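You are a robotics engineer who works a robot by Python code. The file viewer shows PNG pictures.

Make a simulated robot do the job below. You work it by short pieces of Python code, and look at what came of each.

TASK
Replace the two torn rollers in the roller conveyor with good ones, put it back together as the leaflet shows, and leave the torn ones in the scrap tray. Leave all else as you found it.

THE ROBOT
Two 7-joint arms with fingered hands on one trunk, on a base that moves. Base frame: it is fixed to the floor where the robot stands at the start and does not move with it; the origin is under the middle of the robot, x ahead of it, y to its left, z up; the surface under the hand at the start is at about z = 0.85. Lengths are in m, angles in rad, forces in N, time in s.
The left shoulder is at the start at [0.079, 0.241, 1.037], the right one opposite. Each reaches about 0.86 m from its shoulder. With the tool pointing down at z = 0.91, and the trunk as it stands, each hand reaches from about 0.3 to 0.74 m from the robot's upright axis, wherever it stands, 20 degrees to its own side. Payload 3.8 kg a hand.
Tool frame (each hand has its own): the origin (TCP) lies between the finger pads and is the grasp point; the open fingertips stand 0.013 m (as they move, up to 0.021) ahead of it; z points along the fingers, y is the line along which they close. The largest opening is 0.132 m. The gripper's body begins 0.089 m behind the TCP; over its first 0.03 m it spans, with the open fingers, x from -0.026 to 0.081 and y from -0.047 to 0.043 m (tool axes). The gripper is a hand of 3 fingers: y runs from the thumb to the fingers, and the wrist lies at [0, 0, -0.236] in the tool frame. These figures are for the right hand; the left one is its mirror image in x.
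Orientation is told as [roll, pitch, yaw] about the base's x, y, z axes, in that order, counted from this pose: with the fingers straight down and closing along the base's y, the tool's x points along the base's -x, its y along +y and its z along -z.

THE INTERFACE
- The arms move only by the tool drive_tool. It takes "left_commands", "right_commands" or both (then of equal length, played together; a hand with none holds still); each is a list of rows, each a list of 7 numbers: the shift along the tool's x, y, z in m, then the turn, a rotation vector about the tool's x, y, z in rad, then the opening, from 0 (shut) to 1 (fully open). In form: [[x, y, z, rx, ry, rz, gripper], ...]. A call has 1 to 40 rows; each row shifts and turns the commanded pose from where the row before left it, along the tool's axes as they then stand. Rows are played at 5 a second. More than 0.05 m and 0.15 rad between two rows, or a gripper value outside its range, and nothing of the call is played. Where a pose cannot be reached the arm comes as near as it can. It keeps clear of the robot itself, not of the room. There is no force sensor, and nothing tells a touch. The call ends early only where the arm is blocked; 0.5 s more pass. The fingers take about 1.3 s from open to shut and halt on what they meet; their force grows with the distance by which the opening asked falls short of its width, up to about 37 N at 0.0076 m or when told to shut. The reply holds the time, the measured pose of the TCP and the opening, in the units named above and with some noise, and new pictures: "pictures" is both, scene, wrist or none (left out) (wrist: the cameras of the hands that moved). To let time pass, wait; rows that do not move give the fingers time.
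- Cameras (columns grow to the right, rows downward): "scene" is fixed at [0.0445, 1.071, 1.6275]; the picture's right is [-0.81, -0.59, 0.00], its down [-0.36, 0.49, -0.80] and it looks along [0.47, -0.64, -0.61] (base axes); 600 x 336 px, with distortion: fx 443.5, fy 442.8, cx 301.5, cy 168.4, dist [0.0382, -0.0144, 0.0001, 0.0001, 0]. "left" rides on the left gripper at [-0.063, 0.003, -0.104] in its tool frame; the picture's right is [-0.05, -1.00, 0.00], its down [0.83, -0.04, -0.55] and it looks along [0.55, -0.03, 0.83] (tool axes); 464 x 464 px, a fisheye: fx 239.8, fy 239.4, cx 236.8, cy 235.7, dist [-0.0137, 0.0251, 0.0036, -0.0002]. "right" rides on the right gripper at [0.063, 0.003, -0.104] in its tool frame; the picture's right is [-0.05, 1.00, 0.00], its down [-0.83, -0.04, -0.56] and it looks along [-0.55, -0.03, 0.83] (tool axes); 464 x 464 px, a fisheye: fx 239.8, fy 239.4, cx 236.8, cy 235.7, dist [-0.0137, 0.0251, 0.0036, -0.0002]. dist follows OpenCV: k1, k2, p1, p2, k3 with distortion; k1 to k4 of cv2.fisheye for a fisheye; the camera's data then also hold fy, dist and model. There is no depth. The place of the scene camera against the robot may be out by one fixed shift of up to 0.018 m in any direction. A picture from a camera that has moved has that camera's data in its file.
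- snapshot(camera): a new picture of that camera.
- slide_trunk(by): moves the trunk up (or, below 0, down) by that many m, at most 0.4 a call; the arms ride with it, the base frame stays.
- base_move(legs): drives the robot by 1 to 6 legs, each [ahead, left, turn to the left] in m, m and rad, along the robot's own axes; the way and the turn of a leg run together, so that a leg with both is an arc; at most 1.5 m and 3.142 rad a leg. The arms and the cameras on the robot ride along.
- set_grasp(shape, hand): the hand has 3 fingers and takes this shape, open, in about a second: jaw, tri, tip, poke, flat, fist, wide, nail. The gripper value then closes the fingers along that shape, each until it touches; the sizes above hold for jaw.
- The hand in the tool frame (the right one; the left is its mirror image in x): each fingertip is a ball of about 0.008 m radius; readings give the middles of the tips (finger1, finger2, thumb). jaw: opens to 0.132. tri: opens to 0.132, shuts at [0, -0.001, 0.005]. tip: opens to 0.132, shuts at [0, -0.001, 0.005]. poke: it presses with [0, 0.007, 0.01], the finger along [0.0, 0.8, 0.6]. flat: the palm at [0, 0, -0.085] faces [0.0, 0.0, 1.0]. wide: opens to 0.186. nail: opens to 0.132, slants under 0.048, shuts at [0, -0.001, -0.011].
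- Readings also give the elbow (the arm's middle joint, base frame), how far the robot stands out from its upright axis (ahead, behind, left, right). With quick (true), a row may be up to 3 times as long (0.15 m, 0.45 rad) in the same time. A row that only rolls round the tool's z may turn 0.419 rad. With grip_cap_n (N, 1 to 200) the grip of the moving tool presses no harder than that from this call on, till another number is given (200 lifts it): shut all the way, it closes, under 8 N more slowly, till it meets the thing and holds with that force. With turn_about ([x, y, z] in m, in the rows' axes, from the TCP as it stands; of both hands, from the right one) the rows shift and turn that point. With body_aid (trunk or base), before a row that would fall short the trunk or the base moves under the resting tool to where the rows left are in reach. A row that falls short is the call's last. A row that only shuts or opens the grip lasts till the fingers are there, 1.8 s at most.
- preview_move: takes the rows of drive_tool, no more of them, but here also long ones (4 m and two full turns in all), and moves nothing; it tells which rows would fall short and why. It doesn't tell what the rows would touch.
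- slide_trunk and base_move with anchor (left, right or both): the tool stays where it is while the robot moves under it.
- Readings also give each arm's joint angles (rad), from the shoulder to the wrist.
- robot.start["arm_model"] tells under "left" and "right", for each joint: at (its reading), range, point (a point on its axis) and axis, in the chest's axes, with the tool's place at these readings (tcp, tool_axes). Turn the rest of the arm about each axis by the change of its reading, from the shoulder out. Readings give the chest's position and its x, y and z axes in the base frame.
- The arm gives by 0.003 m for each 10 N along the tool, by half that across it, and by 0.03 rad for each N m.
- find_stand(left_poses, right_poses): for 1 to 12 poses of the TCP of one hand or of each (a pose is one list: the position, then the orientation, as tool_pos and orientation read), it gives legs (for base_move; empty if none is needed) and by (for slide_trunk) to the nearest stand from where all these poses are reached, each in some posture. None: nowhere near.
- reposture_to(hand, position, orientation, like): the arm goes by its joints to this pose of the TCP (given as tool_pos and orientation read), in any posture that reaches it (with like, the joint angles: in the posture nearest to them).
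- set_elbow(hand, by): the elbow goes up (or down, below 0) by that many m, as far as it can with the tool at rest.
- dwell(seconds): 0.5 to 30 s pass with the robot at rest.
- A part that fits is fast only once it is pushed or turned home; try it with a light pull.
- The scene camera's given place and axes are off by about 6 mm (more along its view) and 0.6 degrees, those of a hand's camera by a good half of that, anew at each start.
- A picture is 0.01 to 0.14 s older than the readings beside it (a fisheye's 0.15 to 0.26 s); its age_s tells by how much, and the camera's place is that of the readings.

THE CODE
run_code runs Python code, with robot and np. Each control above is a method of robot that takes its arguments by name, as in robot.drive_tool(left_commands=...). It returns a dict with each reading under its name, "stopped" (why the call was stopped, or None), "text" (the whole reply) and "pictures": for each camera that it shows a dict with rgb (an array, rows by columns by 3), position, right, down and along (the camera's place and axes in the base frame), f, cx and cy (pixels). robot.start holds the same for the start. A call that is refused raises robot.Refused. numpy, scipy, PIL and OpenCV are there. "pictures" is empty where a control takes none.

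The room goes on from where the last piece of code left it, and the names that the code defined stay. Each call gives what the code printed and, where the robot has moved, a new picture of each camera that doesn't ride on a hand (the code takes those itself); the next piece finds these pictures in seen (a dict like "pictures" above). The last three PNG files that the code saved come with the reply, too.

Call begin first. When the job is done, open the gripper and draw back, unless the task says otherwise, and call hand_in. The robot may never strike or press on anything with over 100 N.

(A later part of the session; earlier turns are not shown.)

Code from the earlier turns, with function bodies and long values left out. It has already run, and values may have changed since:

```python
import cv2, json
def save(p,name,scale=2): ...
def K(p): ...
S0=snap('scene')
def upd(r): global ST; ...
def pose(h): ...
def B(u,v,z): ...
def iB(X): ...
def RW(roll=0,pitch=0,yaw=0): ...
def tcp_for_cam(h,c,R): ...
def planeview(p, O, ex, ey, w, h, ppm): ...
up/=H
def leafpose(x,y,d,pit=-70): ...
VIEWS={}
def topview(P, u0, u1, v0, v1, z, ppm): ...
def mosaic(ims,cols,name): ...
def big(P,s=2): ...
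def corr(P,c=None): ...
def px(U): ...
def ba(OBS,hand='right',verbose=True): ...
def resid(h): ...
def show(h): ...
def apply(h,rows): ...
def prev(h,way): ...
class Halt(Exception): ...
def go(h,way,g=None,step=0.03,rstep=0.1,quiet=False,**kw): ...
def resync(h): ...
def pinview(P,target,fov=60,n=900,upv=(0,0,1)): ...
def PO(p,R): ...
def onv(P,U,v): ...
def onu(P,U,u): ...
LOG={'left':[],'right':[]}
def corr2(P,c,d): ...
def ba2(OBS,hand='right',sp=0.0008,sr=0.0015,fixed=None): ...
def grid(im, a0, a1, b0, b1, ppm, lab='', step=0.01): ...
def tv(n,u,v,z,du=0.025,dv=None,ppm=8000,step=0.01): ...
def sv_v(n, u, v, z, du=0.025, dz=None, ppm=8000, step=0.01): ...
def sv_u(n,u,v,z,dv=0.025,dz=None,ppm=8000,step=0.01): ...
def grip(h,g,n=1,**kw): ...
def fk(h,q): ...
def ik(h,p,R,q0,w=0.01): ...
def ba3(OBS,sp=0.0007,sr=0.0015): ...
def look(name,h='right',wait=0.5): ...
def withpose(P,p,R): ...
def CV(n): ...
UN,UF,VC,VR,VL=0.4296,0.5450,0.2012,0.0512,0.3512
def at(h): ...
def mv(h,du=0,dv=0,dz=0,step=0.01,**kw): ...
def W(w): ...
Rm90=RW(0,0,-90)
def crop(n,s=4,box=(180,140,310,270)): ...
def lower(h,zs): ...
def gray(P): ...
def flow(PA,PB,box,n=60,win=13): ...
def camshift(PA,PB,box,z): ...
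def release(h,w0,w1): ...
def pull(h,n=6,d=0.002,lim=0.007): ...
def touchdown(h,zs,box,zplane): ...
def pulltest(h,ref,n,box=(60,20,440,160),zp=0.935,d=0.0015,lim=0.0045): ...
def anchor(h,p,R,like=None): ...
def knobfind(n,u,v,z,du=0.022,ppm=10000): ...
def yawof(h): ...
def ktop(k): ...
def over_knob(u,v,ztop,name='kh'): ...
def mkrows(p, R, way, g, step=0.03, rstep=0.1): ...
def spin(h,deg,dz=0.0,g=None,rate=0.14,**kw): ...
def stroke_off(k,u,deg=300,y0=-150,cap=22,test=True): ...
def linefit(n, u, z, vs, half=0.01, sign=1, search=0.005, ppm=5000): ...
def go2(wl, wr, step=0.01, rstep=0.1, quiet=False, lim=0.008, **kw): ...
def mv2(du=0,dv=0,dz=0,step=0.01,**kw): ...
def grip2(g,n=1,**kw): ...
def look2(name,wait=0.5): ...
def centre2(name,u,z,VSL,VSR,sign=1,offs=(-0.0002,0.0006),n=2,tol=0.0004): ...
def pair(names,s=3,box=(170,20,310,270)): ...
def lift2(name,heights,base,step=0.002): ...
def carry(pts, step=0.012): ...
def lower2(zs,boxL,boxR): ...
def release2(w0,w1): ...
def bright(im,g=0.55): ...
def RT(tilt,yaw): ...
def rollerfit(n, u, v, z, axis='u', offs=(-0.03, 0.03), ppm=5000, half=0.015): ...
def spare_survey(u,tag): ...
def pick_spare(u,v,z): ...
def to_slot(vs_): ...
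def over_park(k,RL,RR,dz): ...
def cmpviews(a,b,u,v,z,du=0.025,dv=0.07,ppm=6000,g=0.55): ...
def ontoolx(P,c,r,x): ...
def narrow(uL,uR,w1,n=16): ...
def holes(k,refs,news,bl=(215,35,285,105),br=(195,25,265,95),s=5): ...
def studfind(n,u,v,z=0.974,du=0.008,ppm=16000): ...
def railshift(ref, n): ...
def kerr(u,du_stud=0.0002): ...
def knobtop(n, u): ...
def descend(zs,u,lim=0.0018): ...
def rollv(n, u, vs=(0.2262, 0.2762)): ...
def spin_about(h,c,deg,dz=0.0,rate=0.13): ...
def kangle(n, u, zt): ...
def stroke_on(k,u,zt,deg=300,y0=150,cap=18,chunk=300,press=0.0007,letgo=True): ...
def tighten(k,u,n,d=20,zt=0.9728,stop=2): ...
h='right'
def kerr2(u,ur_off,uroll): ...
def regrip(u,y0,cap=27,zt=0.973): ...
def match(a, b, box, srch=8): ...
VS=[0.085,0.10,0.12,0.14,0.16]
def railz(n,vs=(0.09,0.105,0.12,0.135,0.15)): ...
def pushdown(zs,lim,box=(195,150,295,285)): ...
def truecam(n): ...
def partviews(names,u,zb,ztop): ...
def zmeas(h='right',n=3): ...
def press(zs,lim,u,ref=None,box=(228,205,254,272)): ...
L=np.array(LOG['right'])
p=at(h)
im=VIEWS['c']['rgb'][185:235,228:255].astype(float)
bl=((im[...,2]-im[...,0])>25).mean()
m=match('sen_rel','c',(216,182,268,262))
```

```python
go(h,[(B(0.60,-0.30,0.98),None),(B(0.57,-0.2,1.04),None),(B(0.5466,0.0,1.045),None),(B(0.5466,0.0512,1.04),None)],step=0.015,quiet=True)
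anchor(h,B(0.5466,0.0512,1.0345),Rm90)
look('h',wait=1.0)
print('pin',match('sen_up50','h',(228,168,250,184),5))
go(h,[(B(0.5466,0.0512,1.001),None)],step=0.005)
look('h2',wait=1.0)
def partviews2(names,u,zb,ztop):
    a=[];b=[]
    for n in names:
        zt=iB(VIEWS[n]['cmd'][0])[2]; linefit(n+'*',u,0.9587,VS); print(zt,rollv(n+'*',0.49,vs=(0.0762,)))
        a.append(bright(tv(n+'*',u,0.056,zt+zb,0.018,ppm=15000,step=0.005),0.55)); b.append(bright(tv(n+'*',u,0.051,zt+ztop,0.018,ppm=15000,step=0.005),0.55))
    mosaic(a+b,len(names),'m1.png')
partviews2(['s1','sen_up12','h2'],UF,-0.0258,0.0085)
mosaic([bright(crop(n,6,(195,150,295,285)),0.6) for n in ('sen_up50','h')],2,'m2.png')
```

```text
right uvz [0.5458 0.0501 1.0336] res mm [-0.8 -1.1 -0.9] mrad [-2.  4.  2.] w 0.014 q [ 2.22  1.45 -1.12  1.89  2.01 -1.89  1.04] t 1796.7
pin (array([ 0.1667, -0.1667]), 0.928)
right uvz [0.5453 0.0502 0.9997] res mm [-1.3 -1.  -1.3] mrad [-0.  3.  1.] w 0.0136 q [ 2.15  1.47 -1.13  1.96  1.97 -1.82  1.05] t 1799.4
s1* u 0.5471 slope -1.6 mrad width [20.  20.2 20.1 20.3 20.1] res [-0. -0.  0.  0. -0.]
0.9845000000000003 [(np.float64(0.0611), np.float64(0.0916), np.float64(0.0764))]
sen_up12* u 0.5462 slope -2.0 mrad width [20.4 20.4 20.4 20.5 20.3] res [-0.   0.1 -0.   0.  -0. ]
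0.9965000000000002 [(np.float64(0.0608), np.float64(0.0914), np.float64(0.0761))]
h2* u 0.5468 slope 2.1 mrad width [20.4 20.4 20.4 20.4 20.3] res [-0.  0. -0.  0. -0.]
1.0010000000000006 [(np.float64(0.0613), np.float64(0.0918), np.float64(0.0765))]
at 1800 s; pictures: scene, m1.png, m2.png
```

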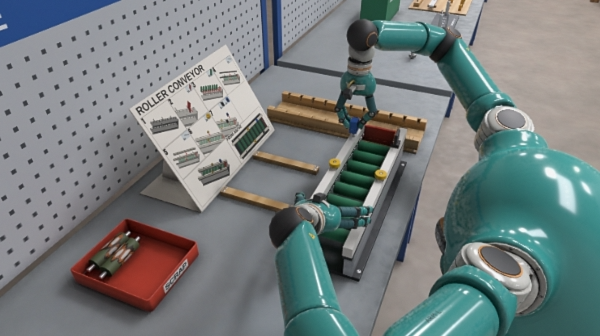

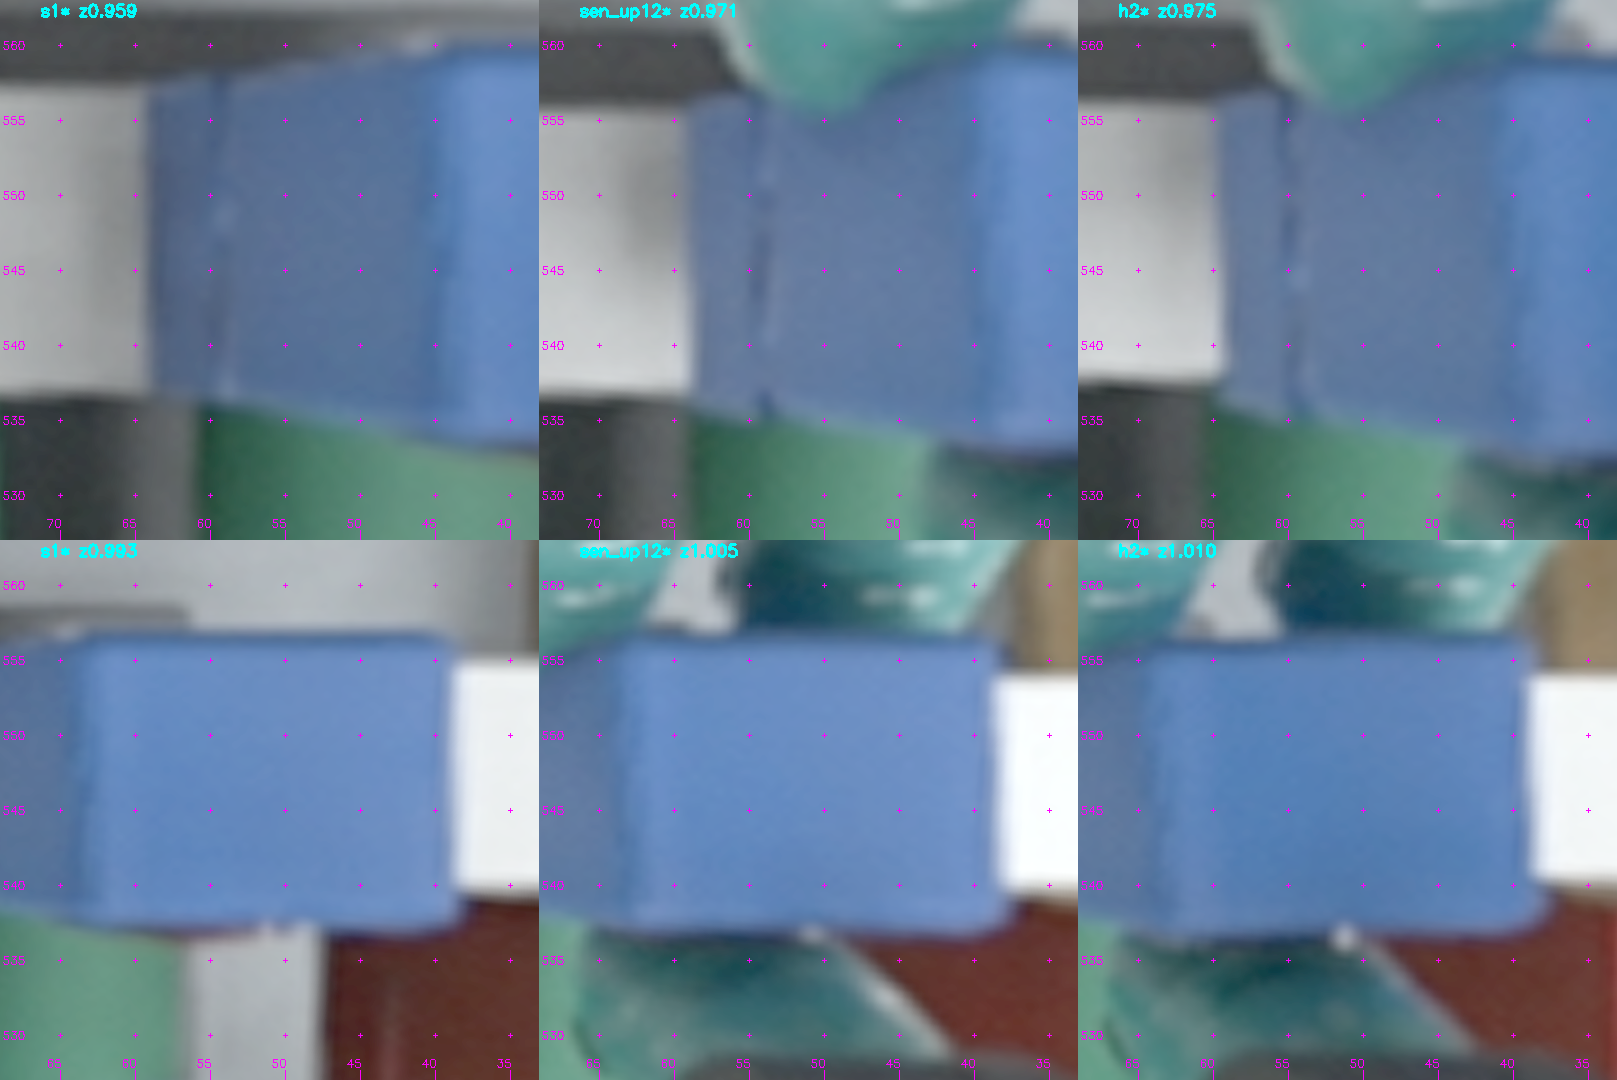

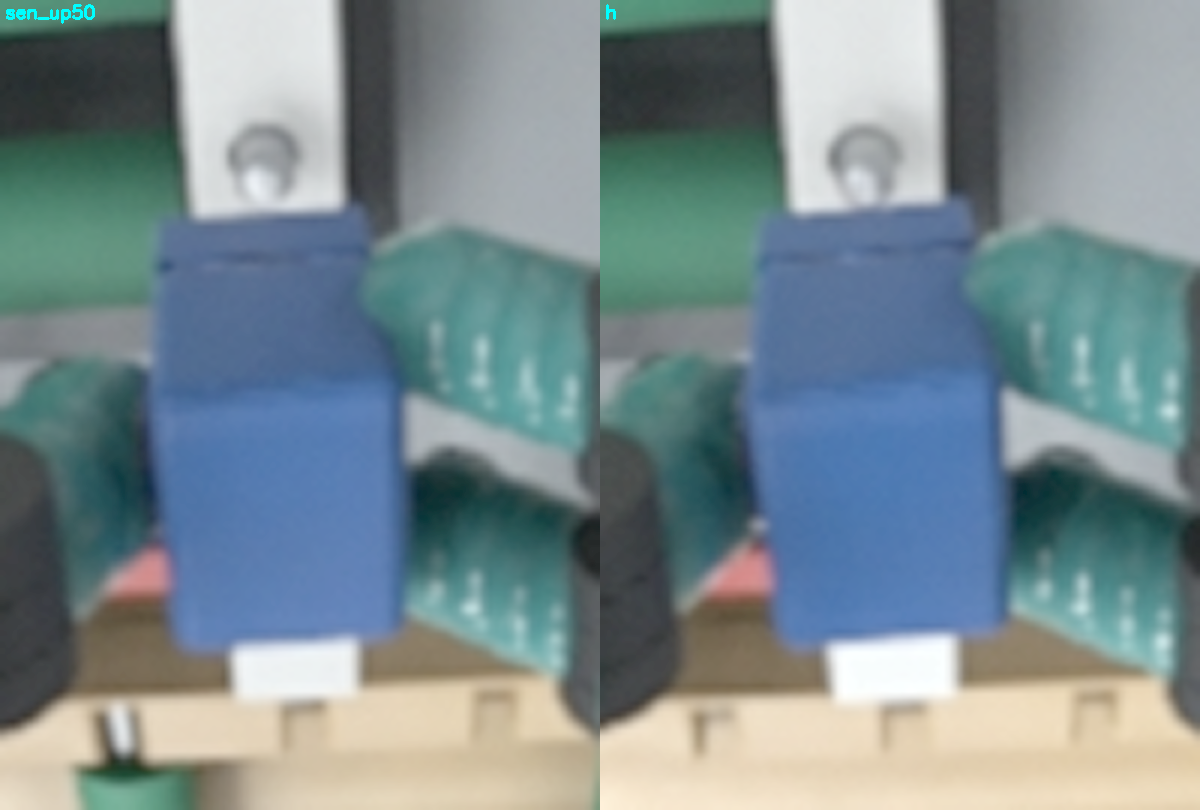

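```python
mv(h,du=0.0002,dv=-0.0003,dz=-0.002,step=0.002,quiet=True)
ims=press([0.997,0.995,0.993,0.991,0.989,0.987,0.9855,0.984,0.9825],0.0022,UF,'h2',box=(222,200,260,262))
mosaic(ims,5,'m1.png')
```

```text
cmd 0.9970 at 0.9968 lag -0.2 res [-0.1  0.3 -0.2] part shift [-1.  0.] 0.0136
cmd 0.9950 at 0.9945 lag -0.5 res [-0.3  0.6 -0.5] part shift [-1.  0.] 0.0136
cmd 0.9930 at 0.9934 lag 0.4 res [ 0.4 -0.5  0.4] part shift [-2.   0.2] 0.0136
cmd 0.9910 at 0.9918 lag 0.8 res [0.  0.5 0.7] part shift [-1.5  0.3] 0.0136
cmd 0.9890 at 0.9873 lag -1.7 res [-0.5 -0.4 -1.7] part shift [-0.8  0. ] 0.0135
cmd 0.9870 at 0.9866 lag -0.4 res [-0.8 -1.  -0.4] part shift [-0.8  0. ] 0.0135
cmd 0.9855 at 0.9857 lag 0.2 res [-0.4 -0.3  0.2] part shift [-1.  0.] 0.0135
cmd 0.9840 at 0.9832 lag -0.8 res [-0.4 -0.1 -0.8] part shift [-0.7  0.2] 0.0135
cmd 0.9825 at 0.9833 lag 0.8 res [-0.6 -0.2  0.8] part shift [-0.8  0.7] 0.0136
at 1825 s; pictures: scene, m1.png
```

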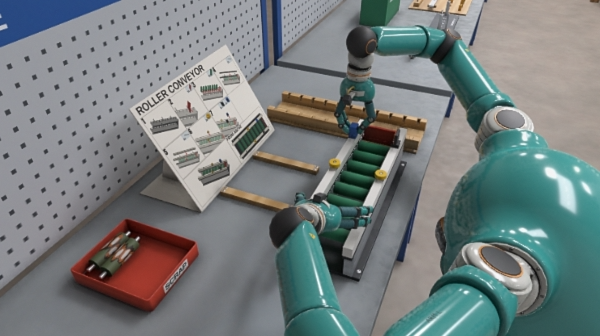

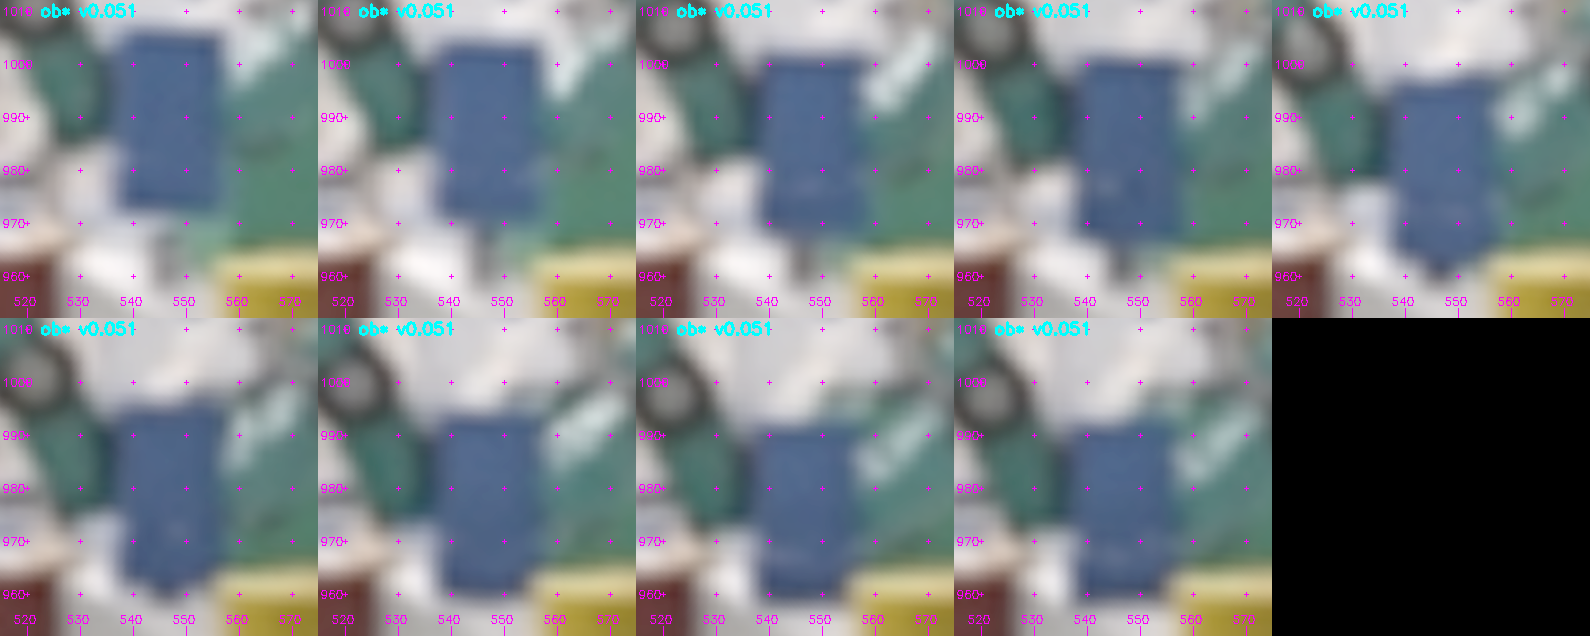

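```python
ims=press([0.981,0.9795],0.004,UF,'h2',box=(222,200,260,262))
p=at(h); go(h,[(B(p[0],p[1],0.9828),None)],step=0.002,quiet=True)
release(h,0.015,0.045)
go(h,[(B(0.5466,0.0512,0.9845),Rm90)],step=0.002)
look('o',wait=1.0); print(match('s1','o',(222,200,260,262)),match('s1','o',(185,235,218,285),5))
mosaic([bright(crop(n,6,(185,150,305,290)),0.6) for n in ('s1','o')],2,'m2.png')
```

```text
cmd 0.9810 at 0.9831 lag 2.1 res [-0.6 -0.2  2.1] part shift [-1.  1.] 0.0136
cmd 0.9795 at 0.9829 lag 3.4 res [-0.6 -0.1  3.5] part shift [-1.   1.2] 0.0138
w 0.0445
right uvz [0.5477 0.0509 0.985 ] res mm [ 1.1 -0.3  0.5] mrad [-3.  4.  3.] w 0.0448 q [ 2.12  1.47 -1.13  1.98  1.95 -1.78  1.05] t 1833.6
(array([-2.8333,  0.6667]), 0.989) (array([-0.8333,  0.1667]), 0.994)
at 1835 s; pictures: scene, m2.png
```

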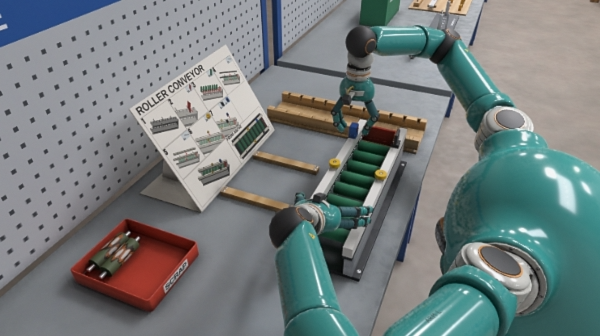

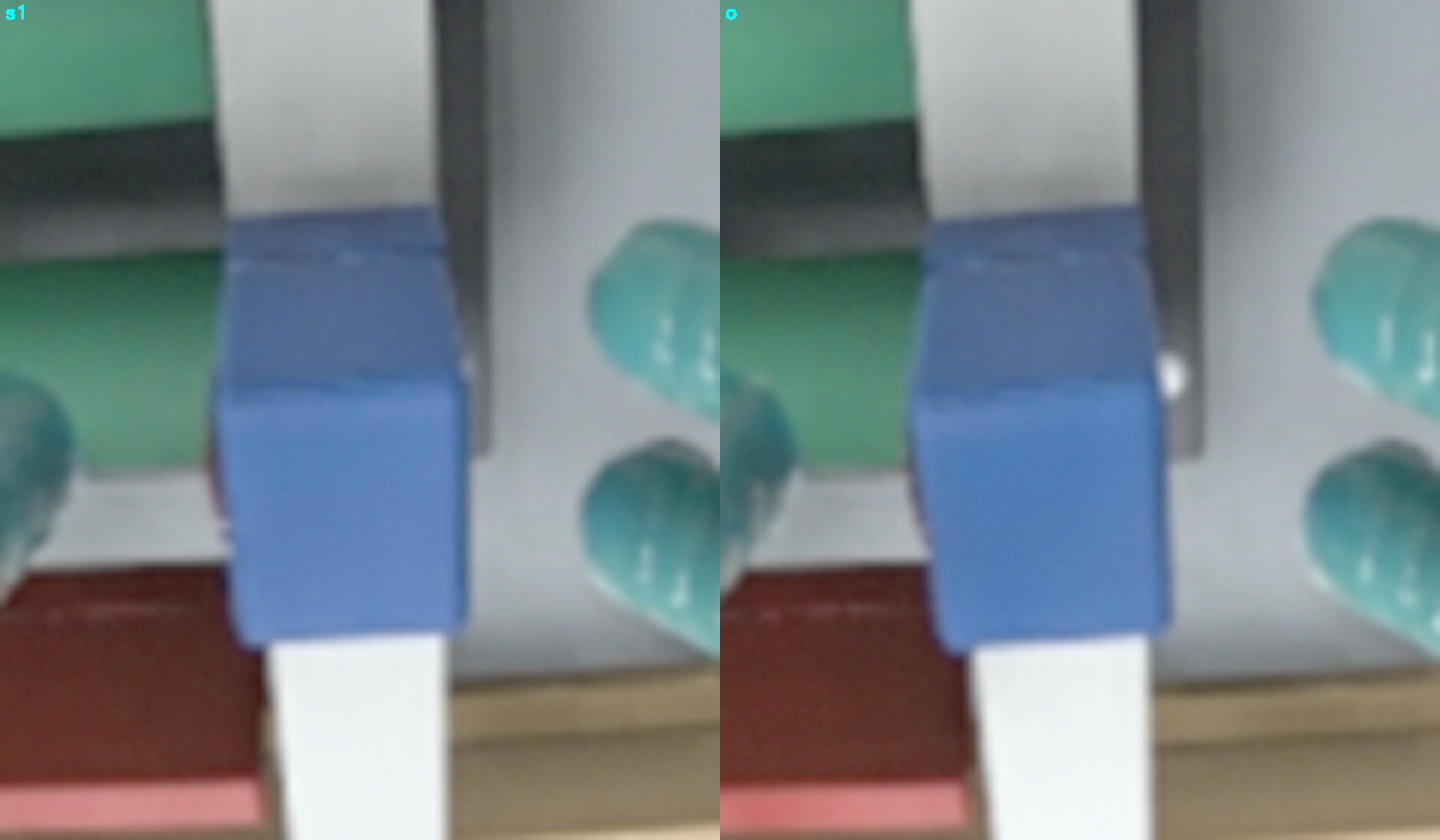

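```python
mv(h,dz=0.07,step=0.008,quiet=True)
look('fin_ob','left',0.6)
go('left',[(B(0.487,0.45,1.02),RW(0,60,90)),(B(0.487,0.51,0.975),RW(0,55,90))],step=0.015,quiet=True)
look('fin_ob2','left',0.8)
go('left',[(B(0.487,0.53,1.05),RW(0,40,90)),(B(0.50,0.56,1.08),RW(0,0,90))],step=0.02,quiet=True)
go(h,[(B(0.487,0.10,1.10),Rm90),(B(0.487,0.13,1.13),Rm90)],g=1.0,step=0.02)
look('fin_top',wait=1.0)
mosaic([tv('fin_top*',0.487,0.20,0.945,0.10,0.27,ppm=3300,step=0.05)],1,'m1.png')
mosaic([cv2.rotate(crop('fin_ob',3,(80,100,400,300)),cv2.ROTATE_180),cv2.rotate(crop('fin_ob2',3,(80,60,400,260)),cv2.ROTATE_180)],2,'m2.png')
save(VIEWS['fin_top'],'all.png')
```

```text
right uvz [0.4865 0.13   1.1308] res mm [-0.5  0.   0.8] mrad [-2.  3. -0.] w 0.1308 q [ 2.55  1.26 -1.15  1.82  2.25 -1.99  1.33] t 1844.9
at 1846 s; pictures: scene, m1.png, m2.png, all.png
```

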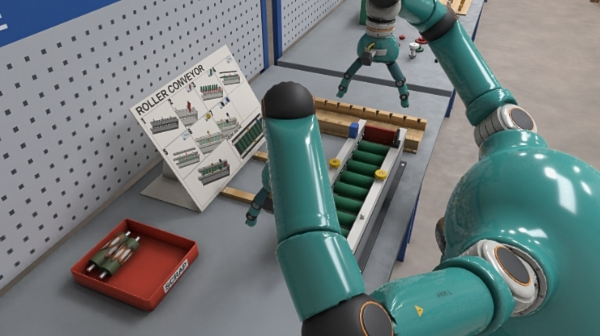

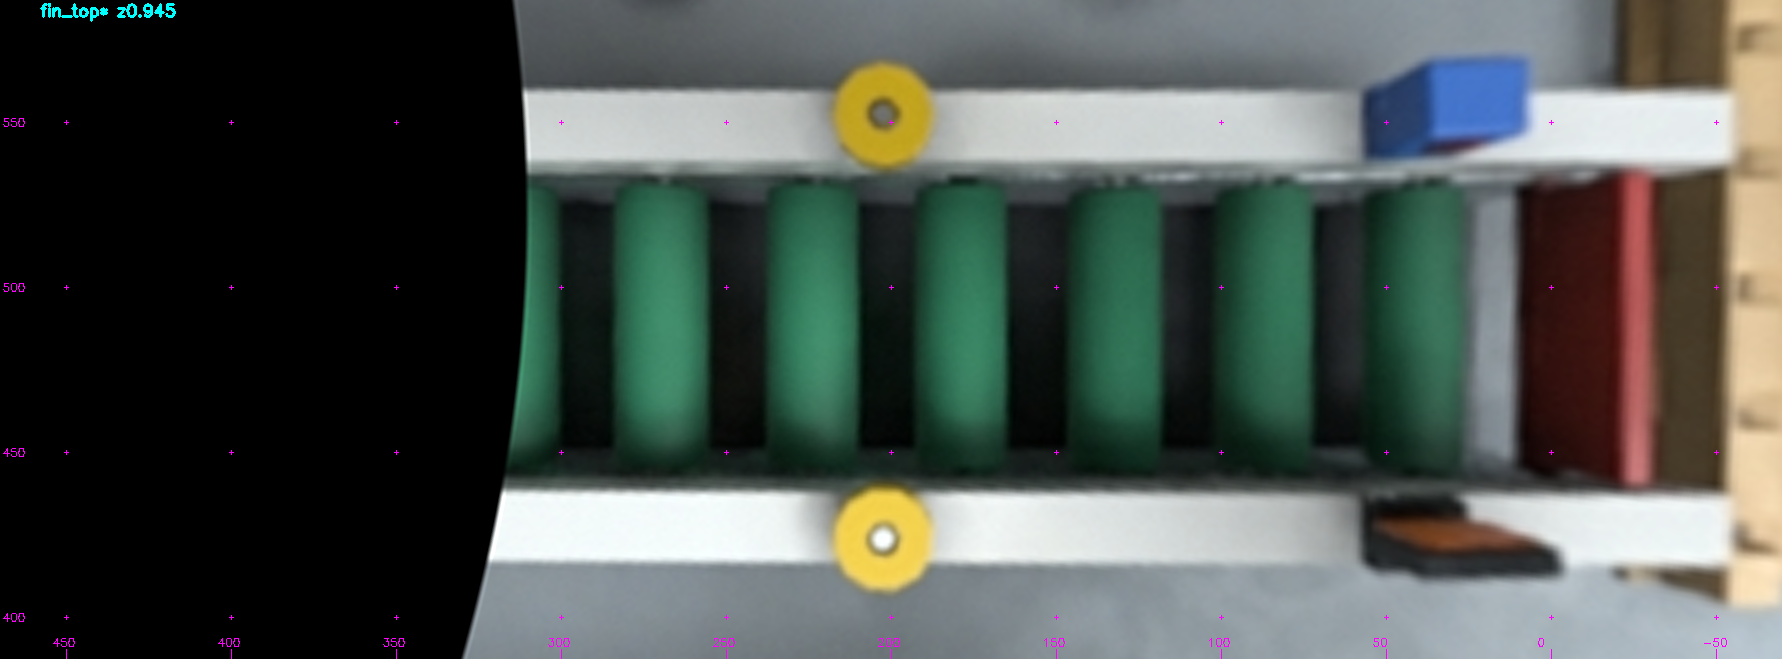

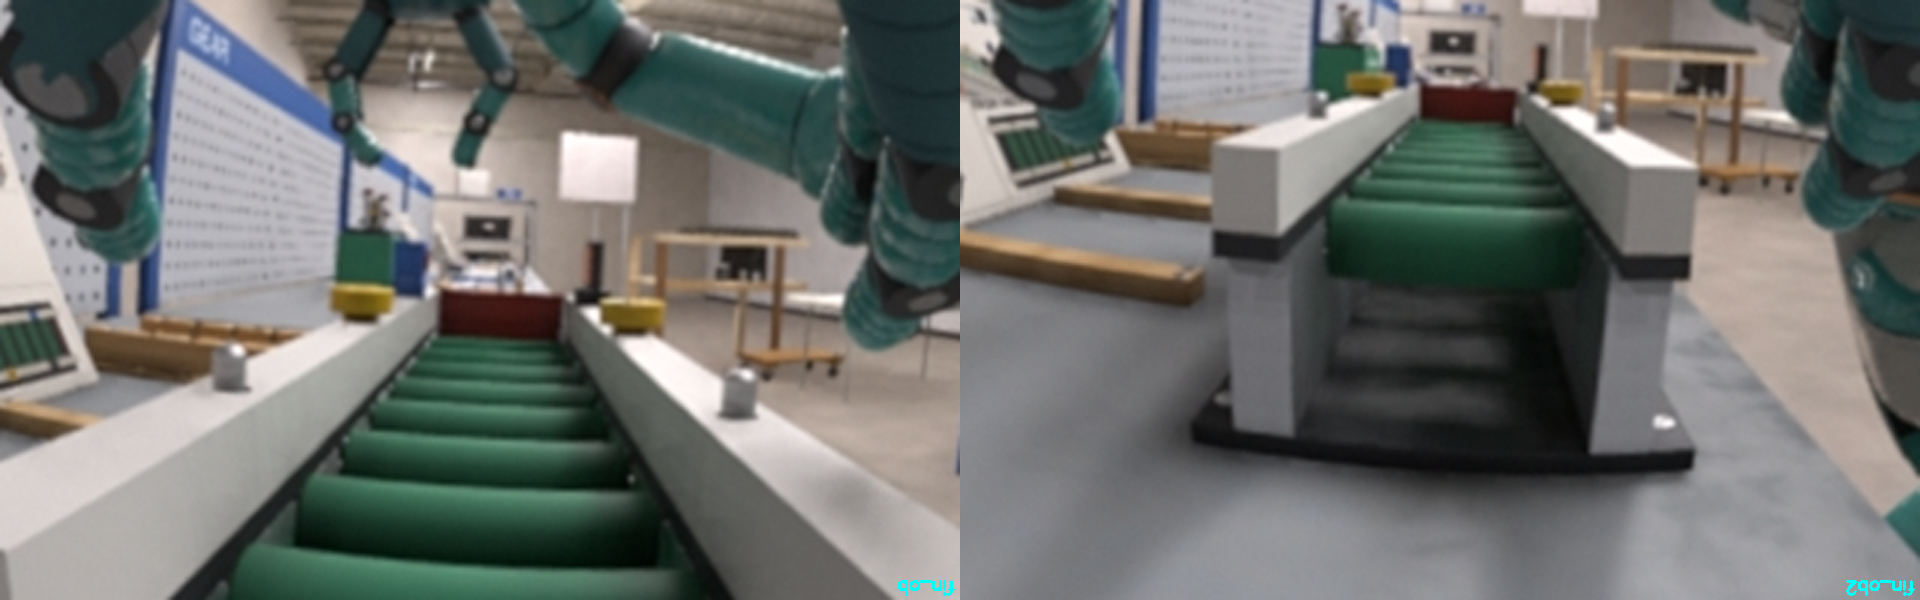

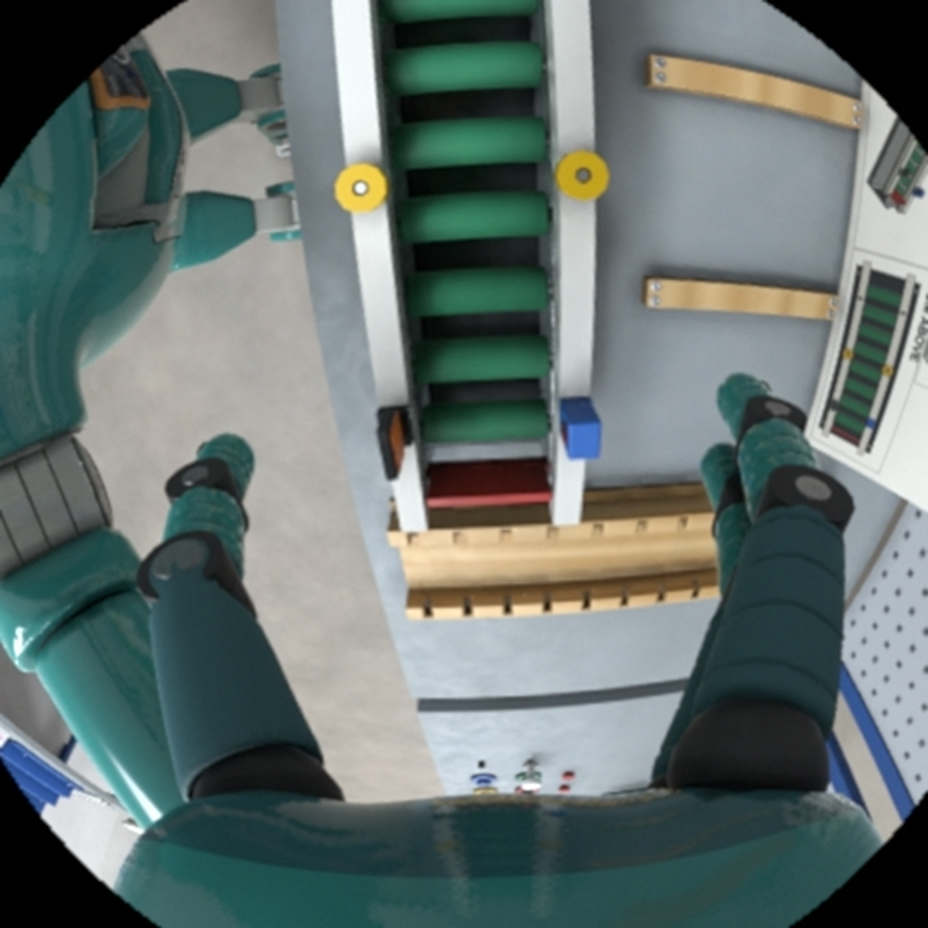

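```python
go(h,[(B(0.42,-0.16,1.12),Rm90)],step=0.02)
go('left',[(B(0.42,0.66,1.10),RW(0,0,90))],step=0.02)
upd(robot.dwell(seconds=2))
S1=robot.snapshot(camera='scene')['pictures']['scene']['rgb']; S0=robot.start['pictures']['scene']['rgb']
up=lambda im,b,s: cv2.resize(im[b[1]:b[3],b[0]:b[2]],None,fx=s,fy=s,interpolation=cv2.INTER_CUBIC)
mosaic([up(S0,(40,20,460,330),2.3),up(S1,(40,20,460,330),2.3)],2,'m1.png')
look('fl','left'); save(VIEWS['fl'],'m2.png')
```

```text
right uvz [ 0.4545 -0.005   1.1238] res mm [ 34.5 155.    3.8] mrad [-1.  2.  1.] w 0.1308 q [ 2.96  1.68 -1.67  1.93  2.27 -2.02  0.96] t 1847.9
clock: 1847.9
left_tool_pos: [0.3636, 0.6566, 1.0808]
left_orientation: [0.001, 0.004, 1.793]
left_gripper_width: 0.1323
left_shape: jaw
left_fingertips: [[-0.012, 0.0738, 0.0046], [0.0124, 0.0739, 0.0053], [0.0003, -0.0752, 0.0034]]
left_joint angles: [2.587, 1.576, -1.4, 1.939, -0.969, 1.904, 1.019]
left_elbow: [0.1526, 0.8367, 1.2033]
right_tool_pos: [0.4444, 0.0956, 1.1238]
right_orientation: [-0.002, -0.001, -1.347]
right_gripper_width: 0.1308
right_shape: jaw
right_fingertips: [[0.0116, 0.0736, 0.0046], [-0.012, 0.0736, 0.0053], [0.0006, -0.0746, 0.0044]]
right_joint angles: [2.955, 1.682, -1.667, 1.93, 2.267, -2.016, 0.955]
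right_elbow: [0.323, -0.1363, 1.2151]
right hand out of reach, approached as far as the arm can: row 8 (row 8: joint 1, 6 at its end (1 is at the shoulder); short by 0.019 m and 0.0 rad)
right joints allow a turn about the tool's z of: [1.92, -3.84]
trunk travel left (down, up): [-0.351, 0.13]
robot x, y, heading: [0.034, 0.3106, 0.225]
stands out: [0.487, 0.28, 0.556, 0.573]
chest position: [0.0772, 0.3203, 1.0488]
chest axes: [[0.8527, 0.1929, -0.4855], [-0.2208, 0.9753, -0.0001], [0.4735, 0.1073, 0.8742]]
Traceback (most recent call last):
  File "code186", line 1, in <module>
    go(h,[(B(0.42,-0.16,1.12),Rm90)],step=0.02)
    ~~^^^^^^^^^^^^^^^^^^^^^^^^^^^^^^^^^^^^^^^^^
  File "code15", line 29, in go
    print(r['text']); raise Halt('large residual')
                      ^^^^^^^^^^^^^^^^^^^^^^^^^^^^
Halt: large residual
at 1848 s; pictures: scene
```

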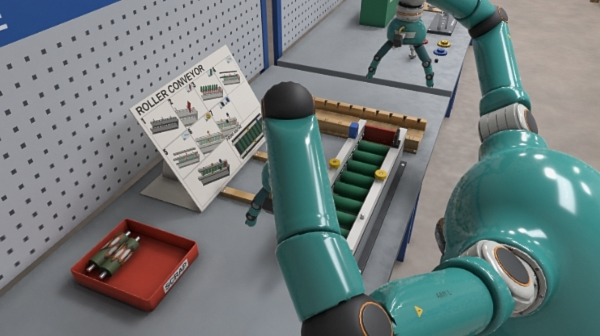

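```python
resync('right')
way=[(B(0.48,-0.08,1.08),Rm90),(B(0.48,-0.24,1.05),Rm90)]
if 'every row' in prev('right',way)['text']: go('right',way,step=0.02)
way=[(B(0.48,0.70,1.05),RW(0,0,90))]
if 'every row' in prev('left',way)['text']: go('left',way,step=0.02)
upd(robot.dwell(seconds=2))
S1=robot.snapshot(camera='scene')['pictures']['scene']['rgb']; S0=robot.start['pictures']['scene']['rgb']
up=lambda im,b,s: cv2.resize(im[b[1]:b[3],b[0]:b[2]],None,fx=s,fy=s,interpolation=cv2.INTER_CUBIC)
mosaic([up(S0,(40,20,460,330),2.3),up(S1,(40,20,460,330),2.3)],2,'m1.png')
look('fl','left'); look('fr','right'); mosaic([big(VIEWS['fl']),big(VIEWS['fr'])],2,'m2.png')
```

```text
right hand would fall short: row 2 (row 2: joint 1, 6 at its end (1 is at the shoulder); short by 0.144 m and 0.0 rad; another posture of the arm reaches the last pose; with body_aid the robot looks for a place from which the rows are in reach)
every row is in reach
left uvz [0.4797 0.6994 1.0499] res mm [-0.3 -0.6 -0.1] mrad [-6. -0. -0.] w 0.1323 q [ 2.44  1.93 -1.38  1.93 -1.11  1.98  0.62] t 1850.0
at 1853 s; pictures: scene, m1.png, m2.png
```

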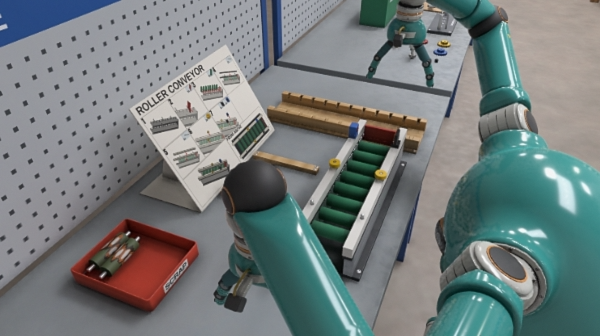

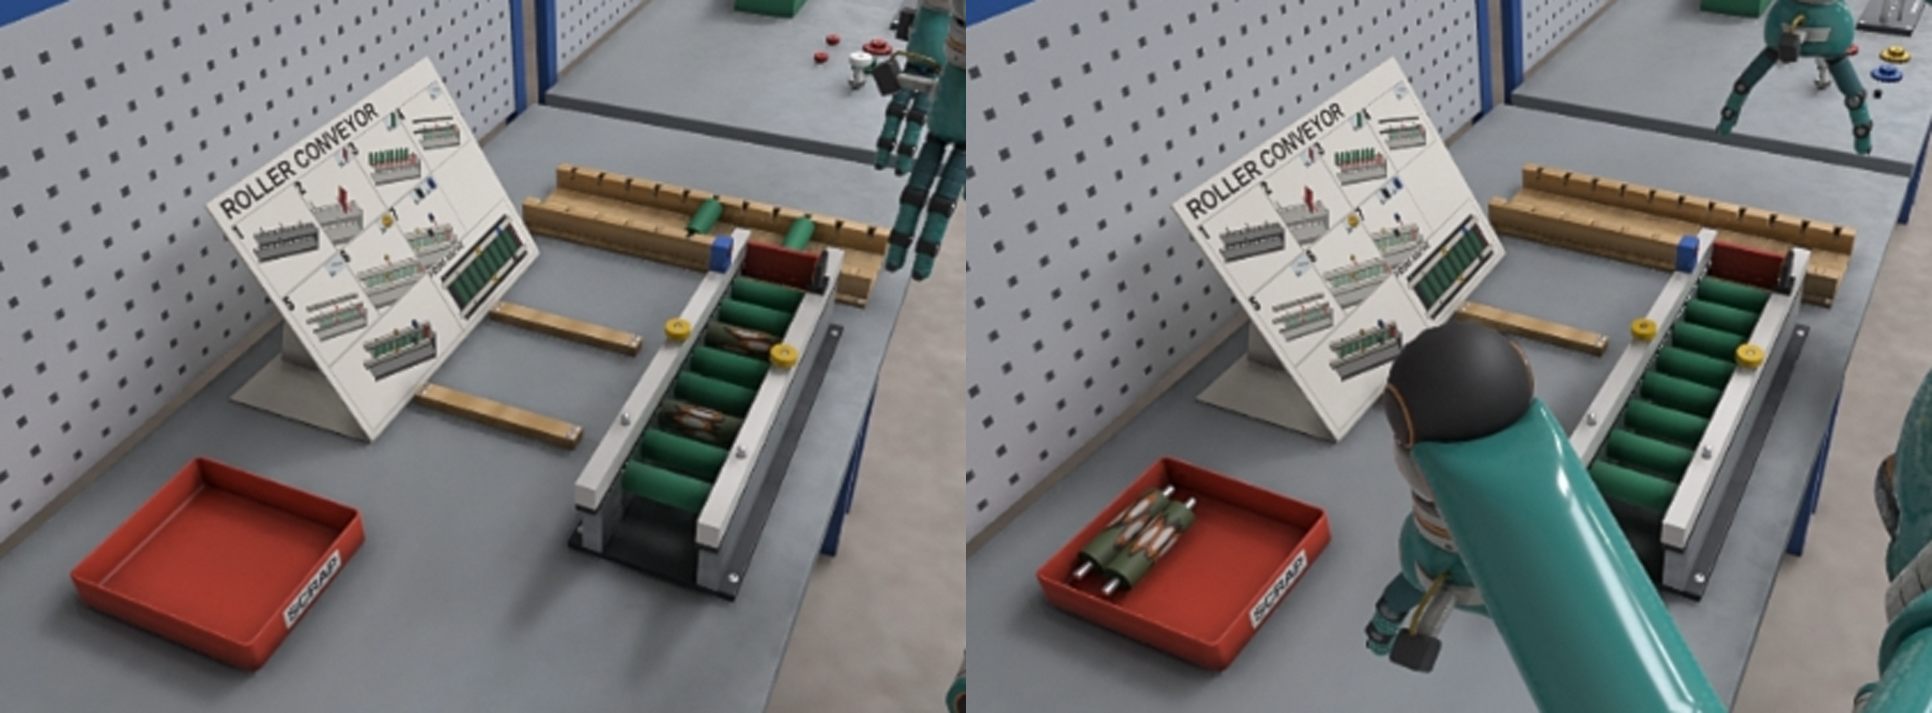

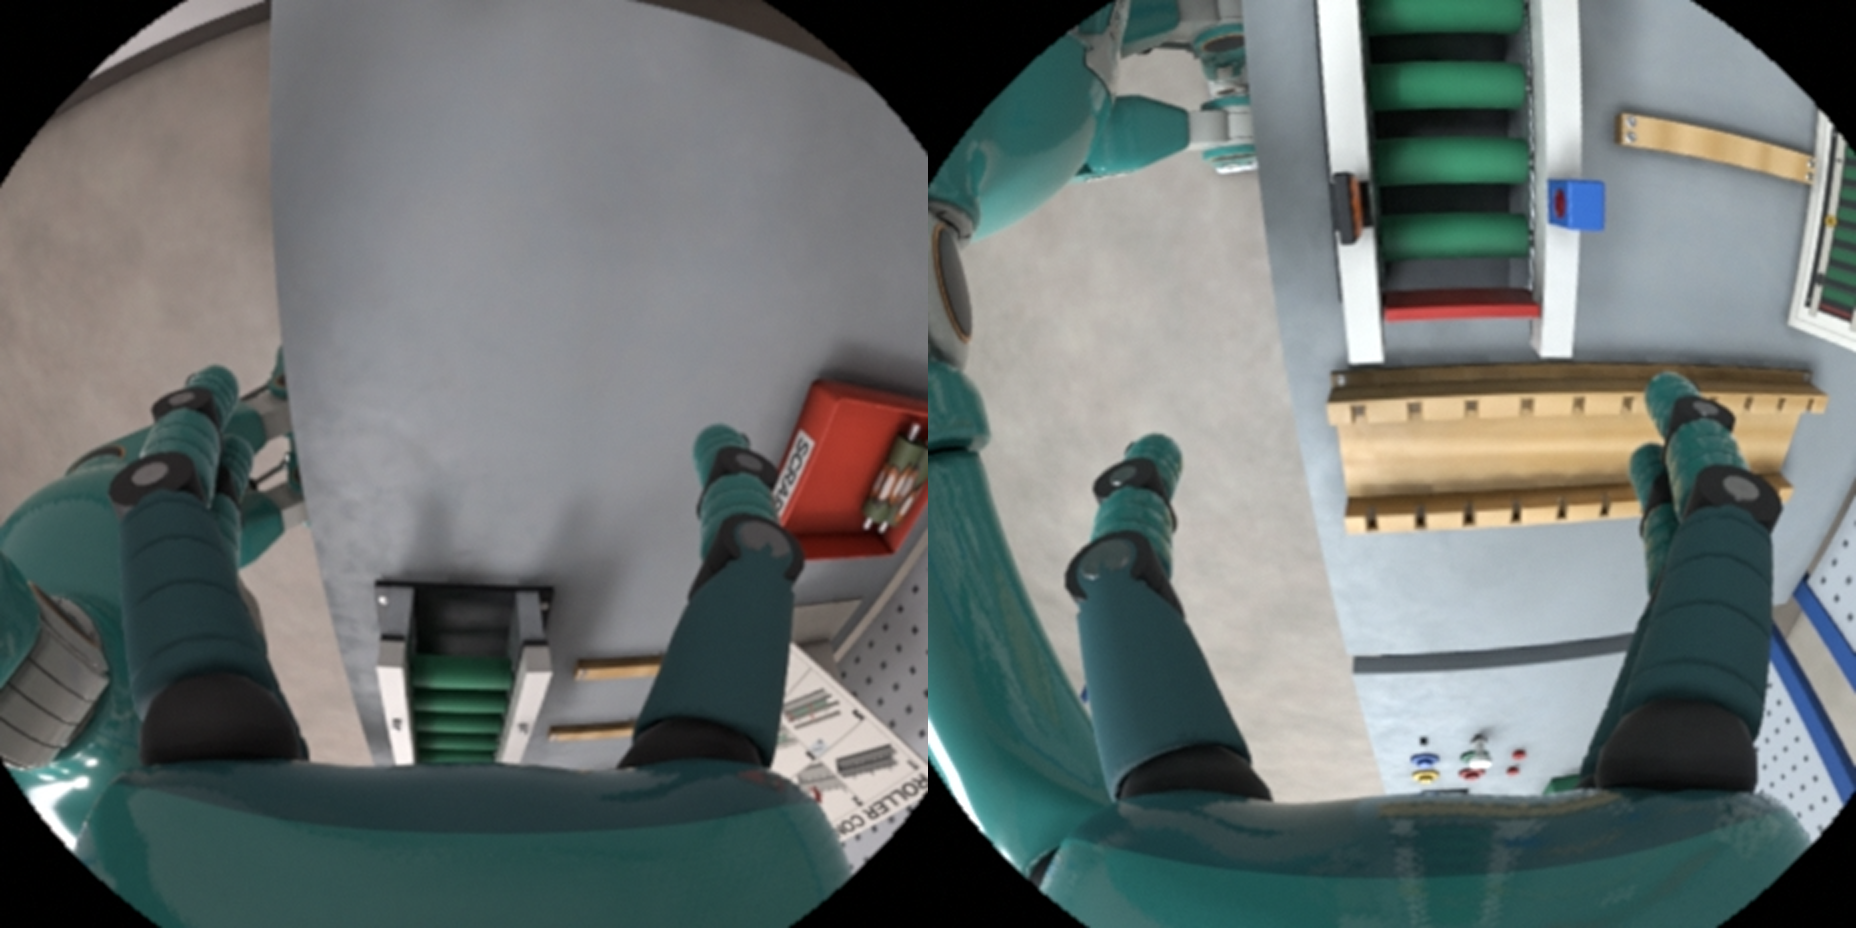

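```python
way=[(B(0.52,-0.06,1.08),Rm90),(B(0.54,-0.14,1.04),Rm90),(B(0.54,-0.26,1.02),Rm90)]
if 'every row' in prev('right',way)['text']: go('right',way,step=0.02)
upd(robot.dwell(seconds=1.5))
S1=robot.snapshot(camera='scene')['pictures']['scene']['rgb']
mosaic([up(S0,(280,90,440,290),4),up(S1,(280,90,440,290),4)],2,'m1.png')
```

```text
every row is in reach
right uvz [ 0.5424 -0.2605  1.0211] res mm [ 2.4 -0.5  1.1] mrad [ 6. -4. -0.] w 0.1308 q [ 2.43  1.88 -1.61  1.38  1.79 -1.9   0.02] t 1856.9
at 1858 s; pictures: scene, m1.png
```

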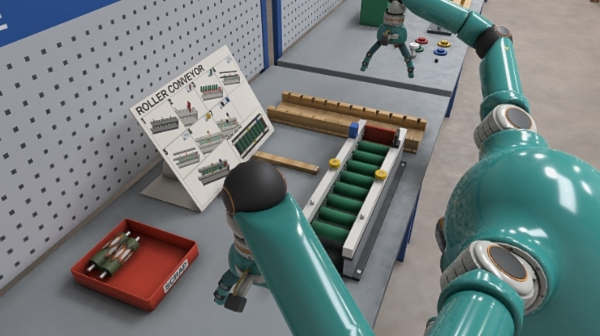

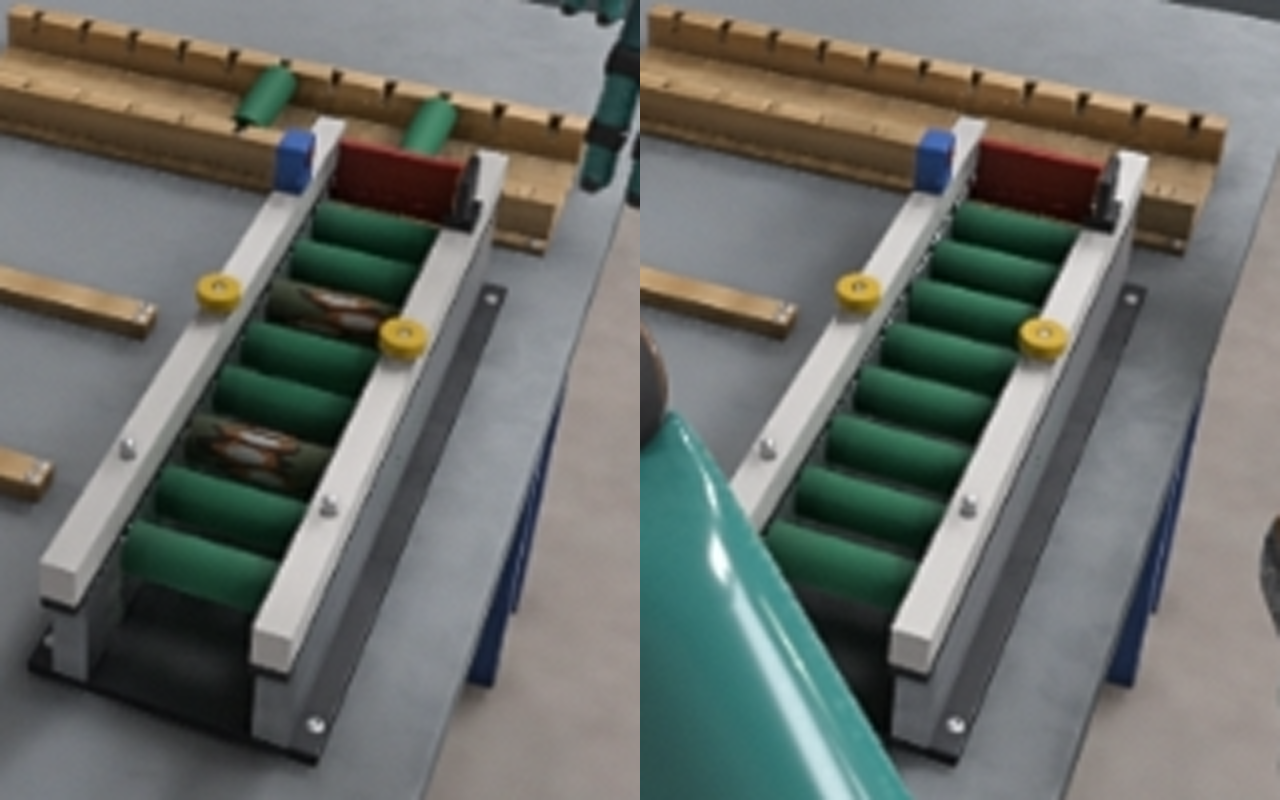

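Request:
hand_in()

```text
Handed in.
```

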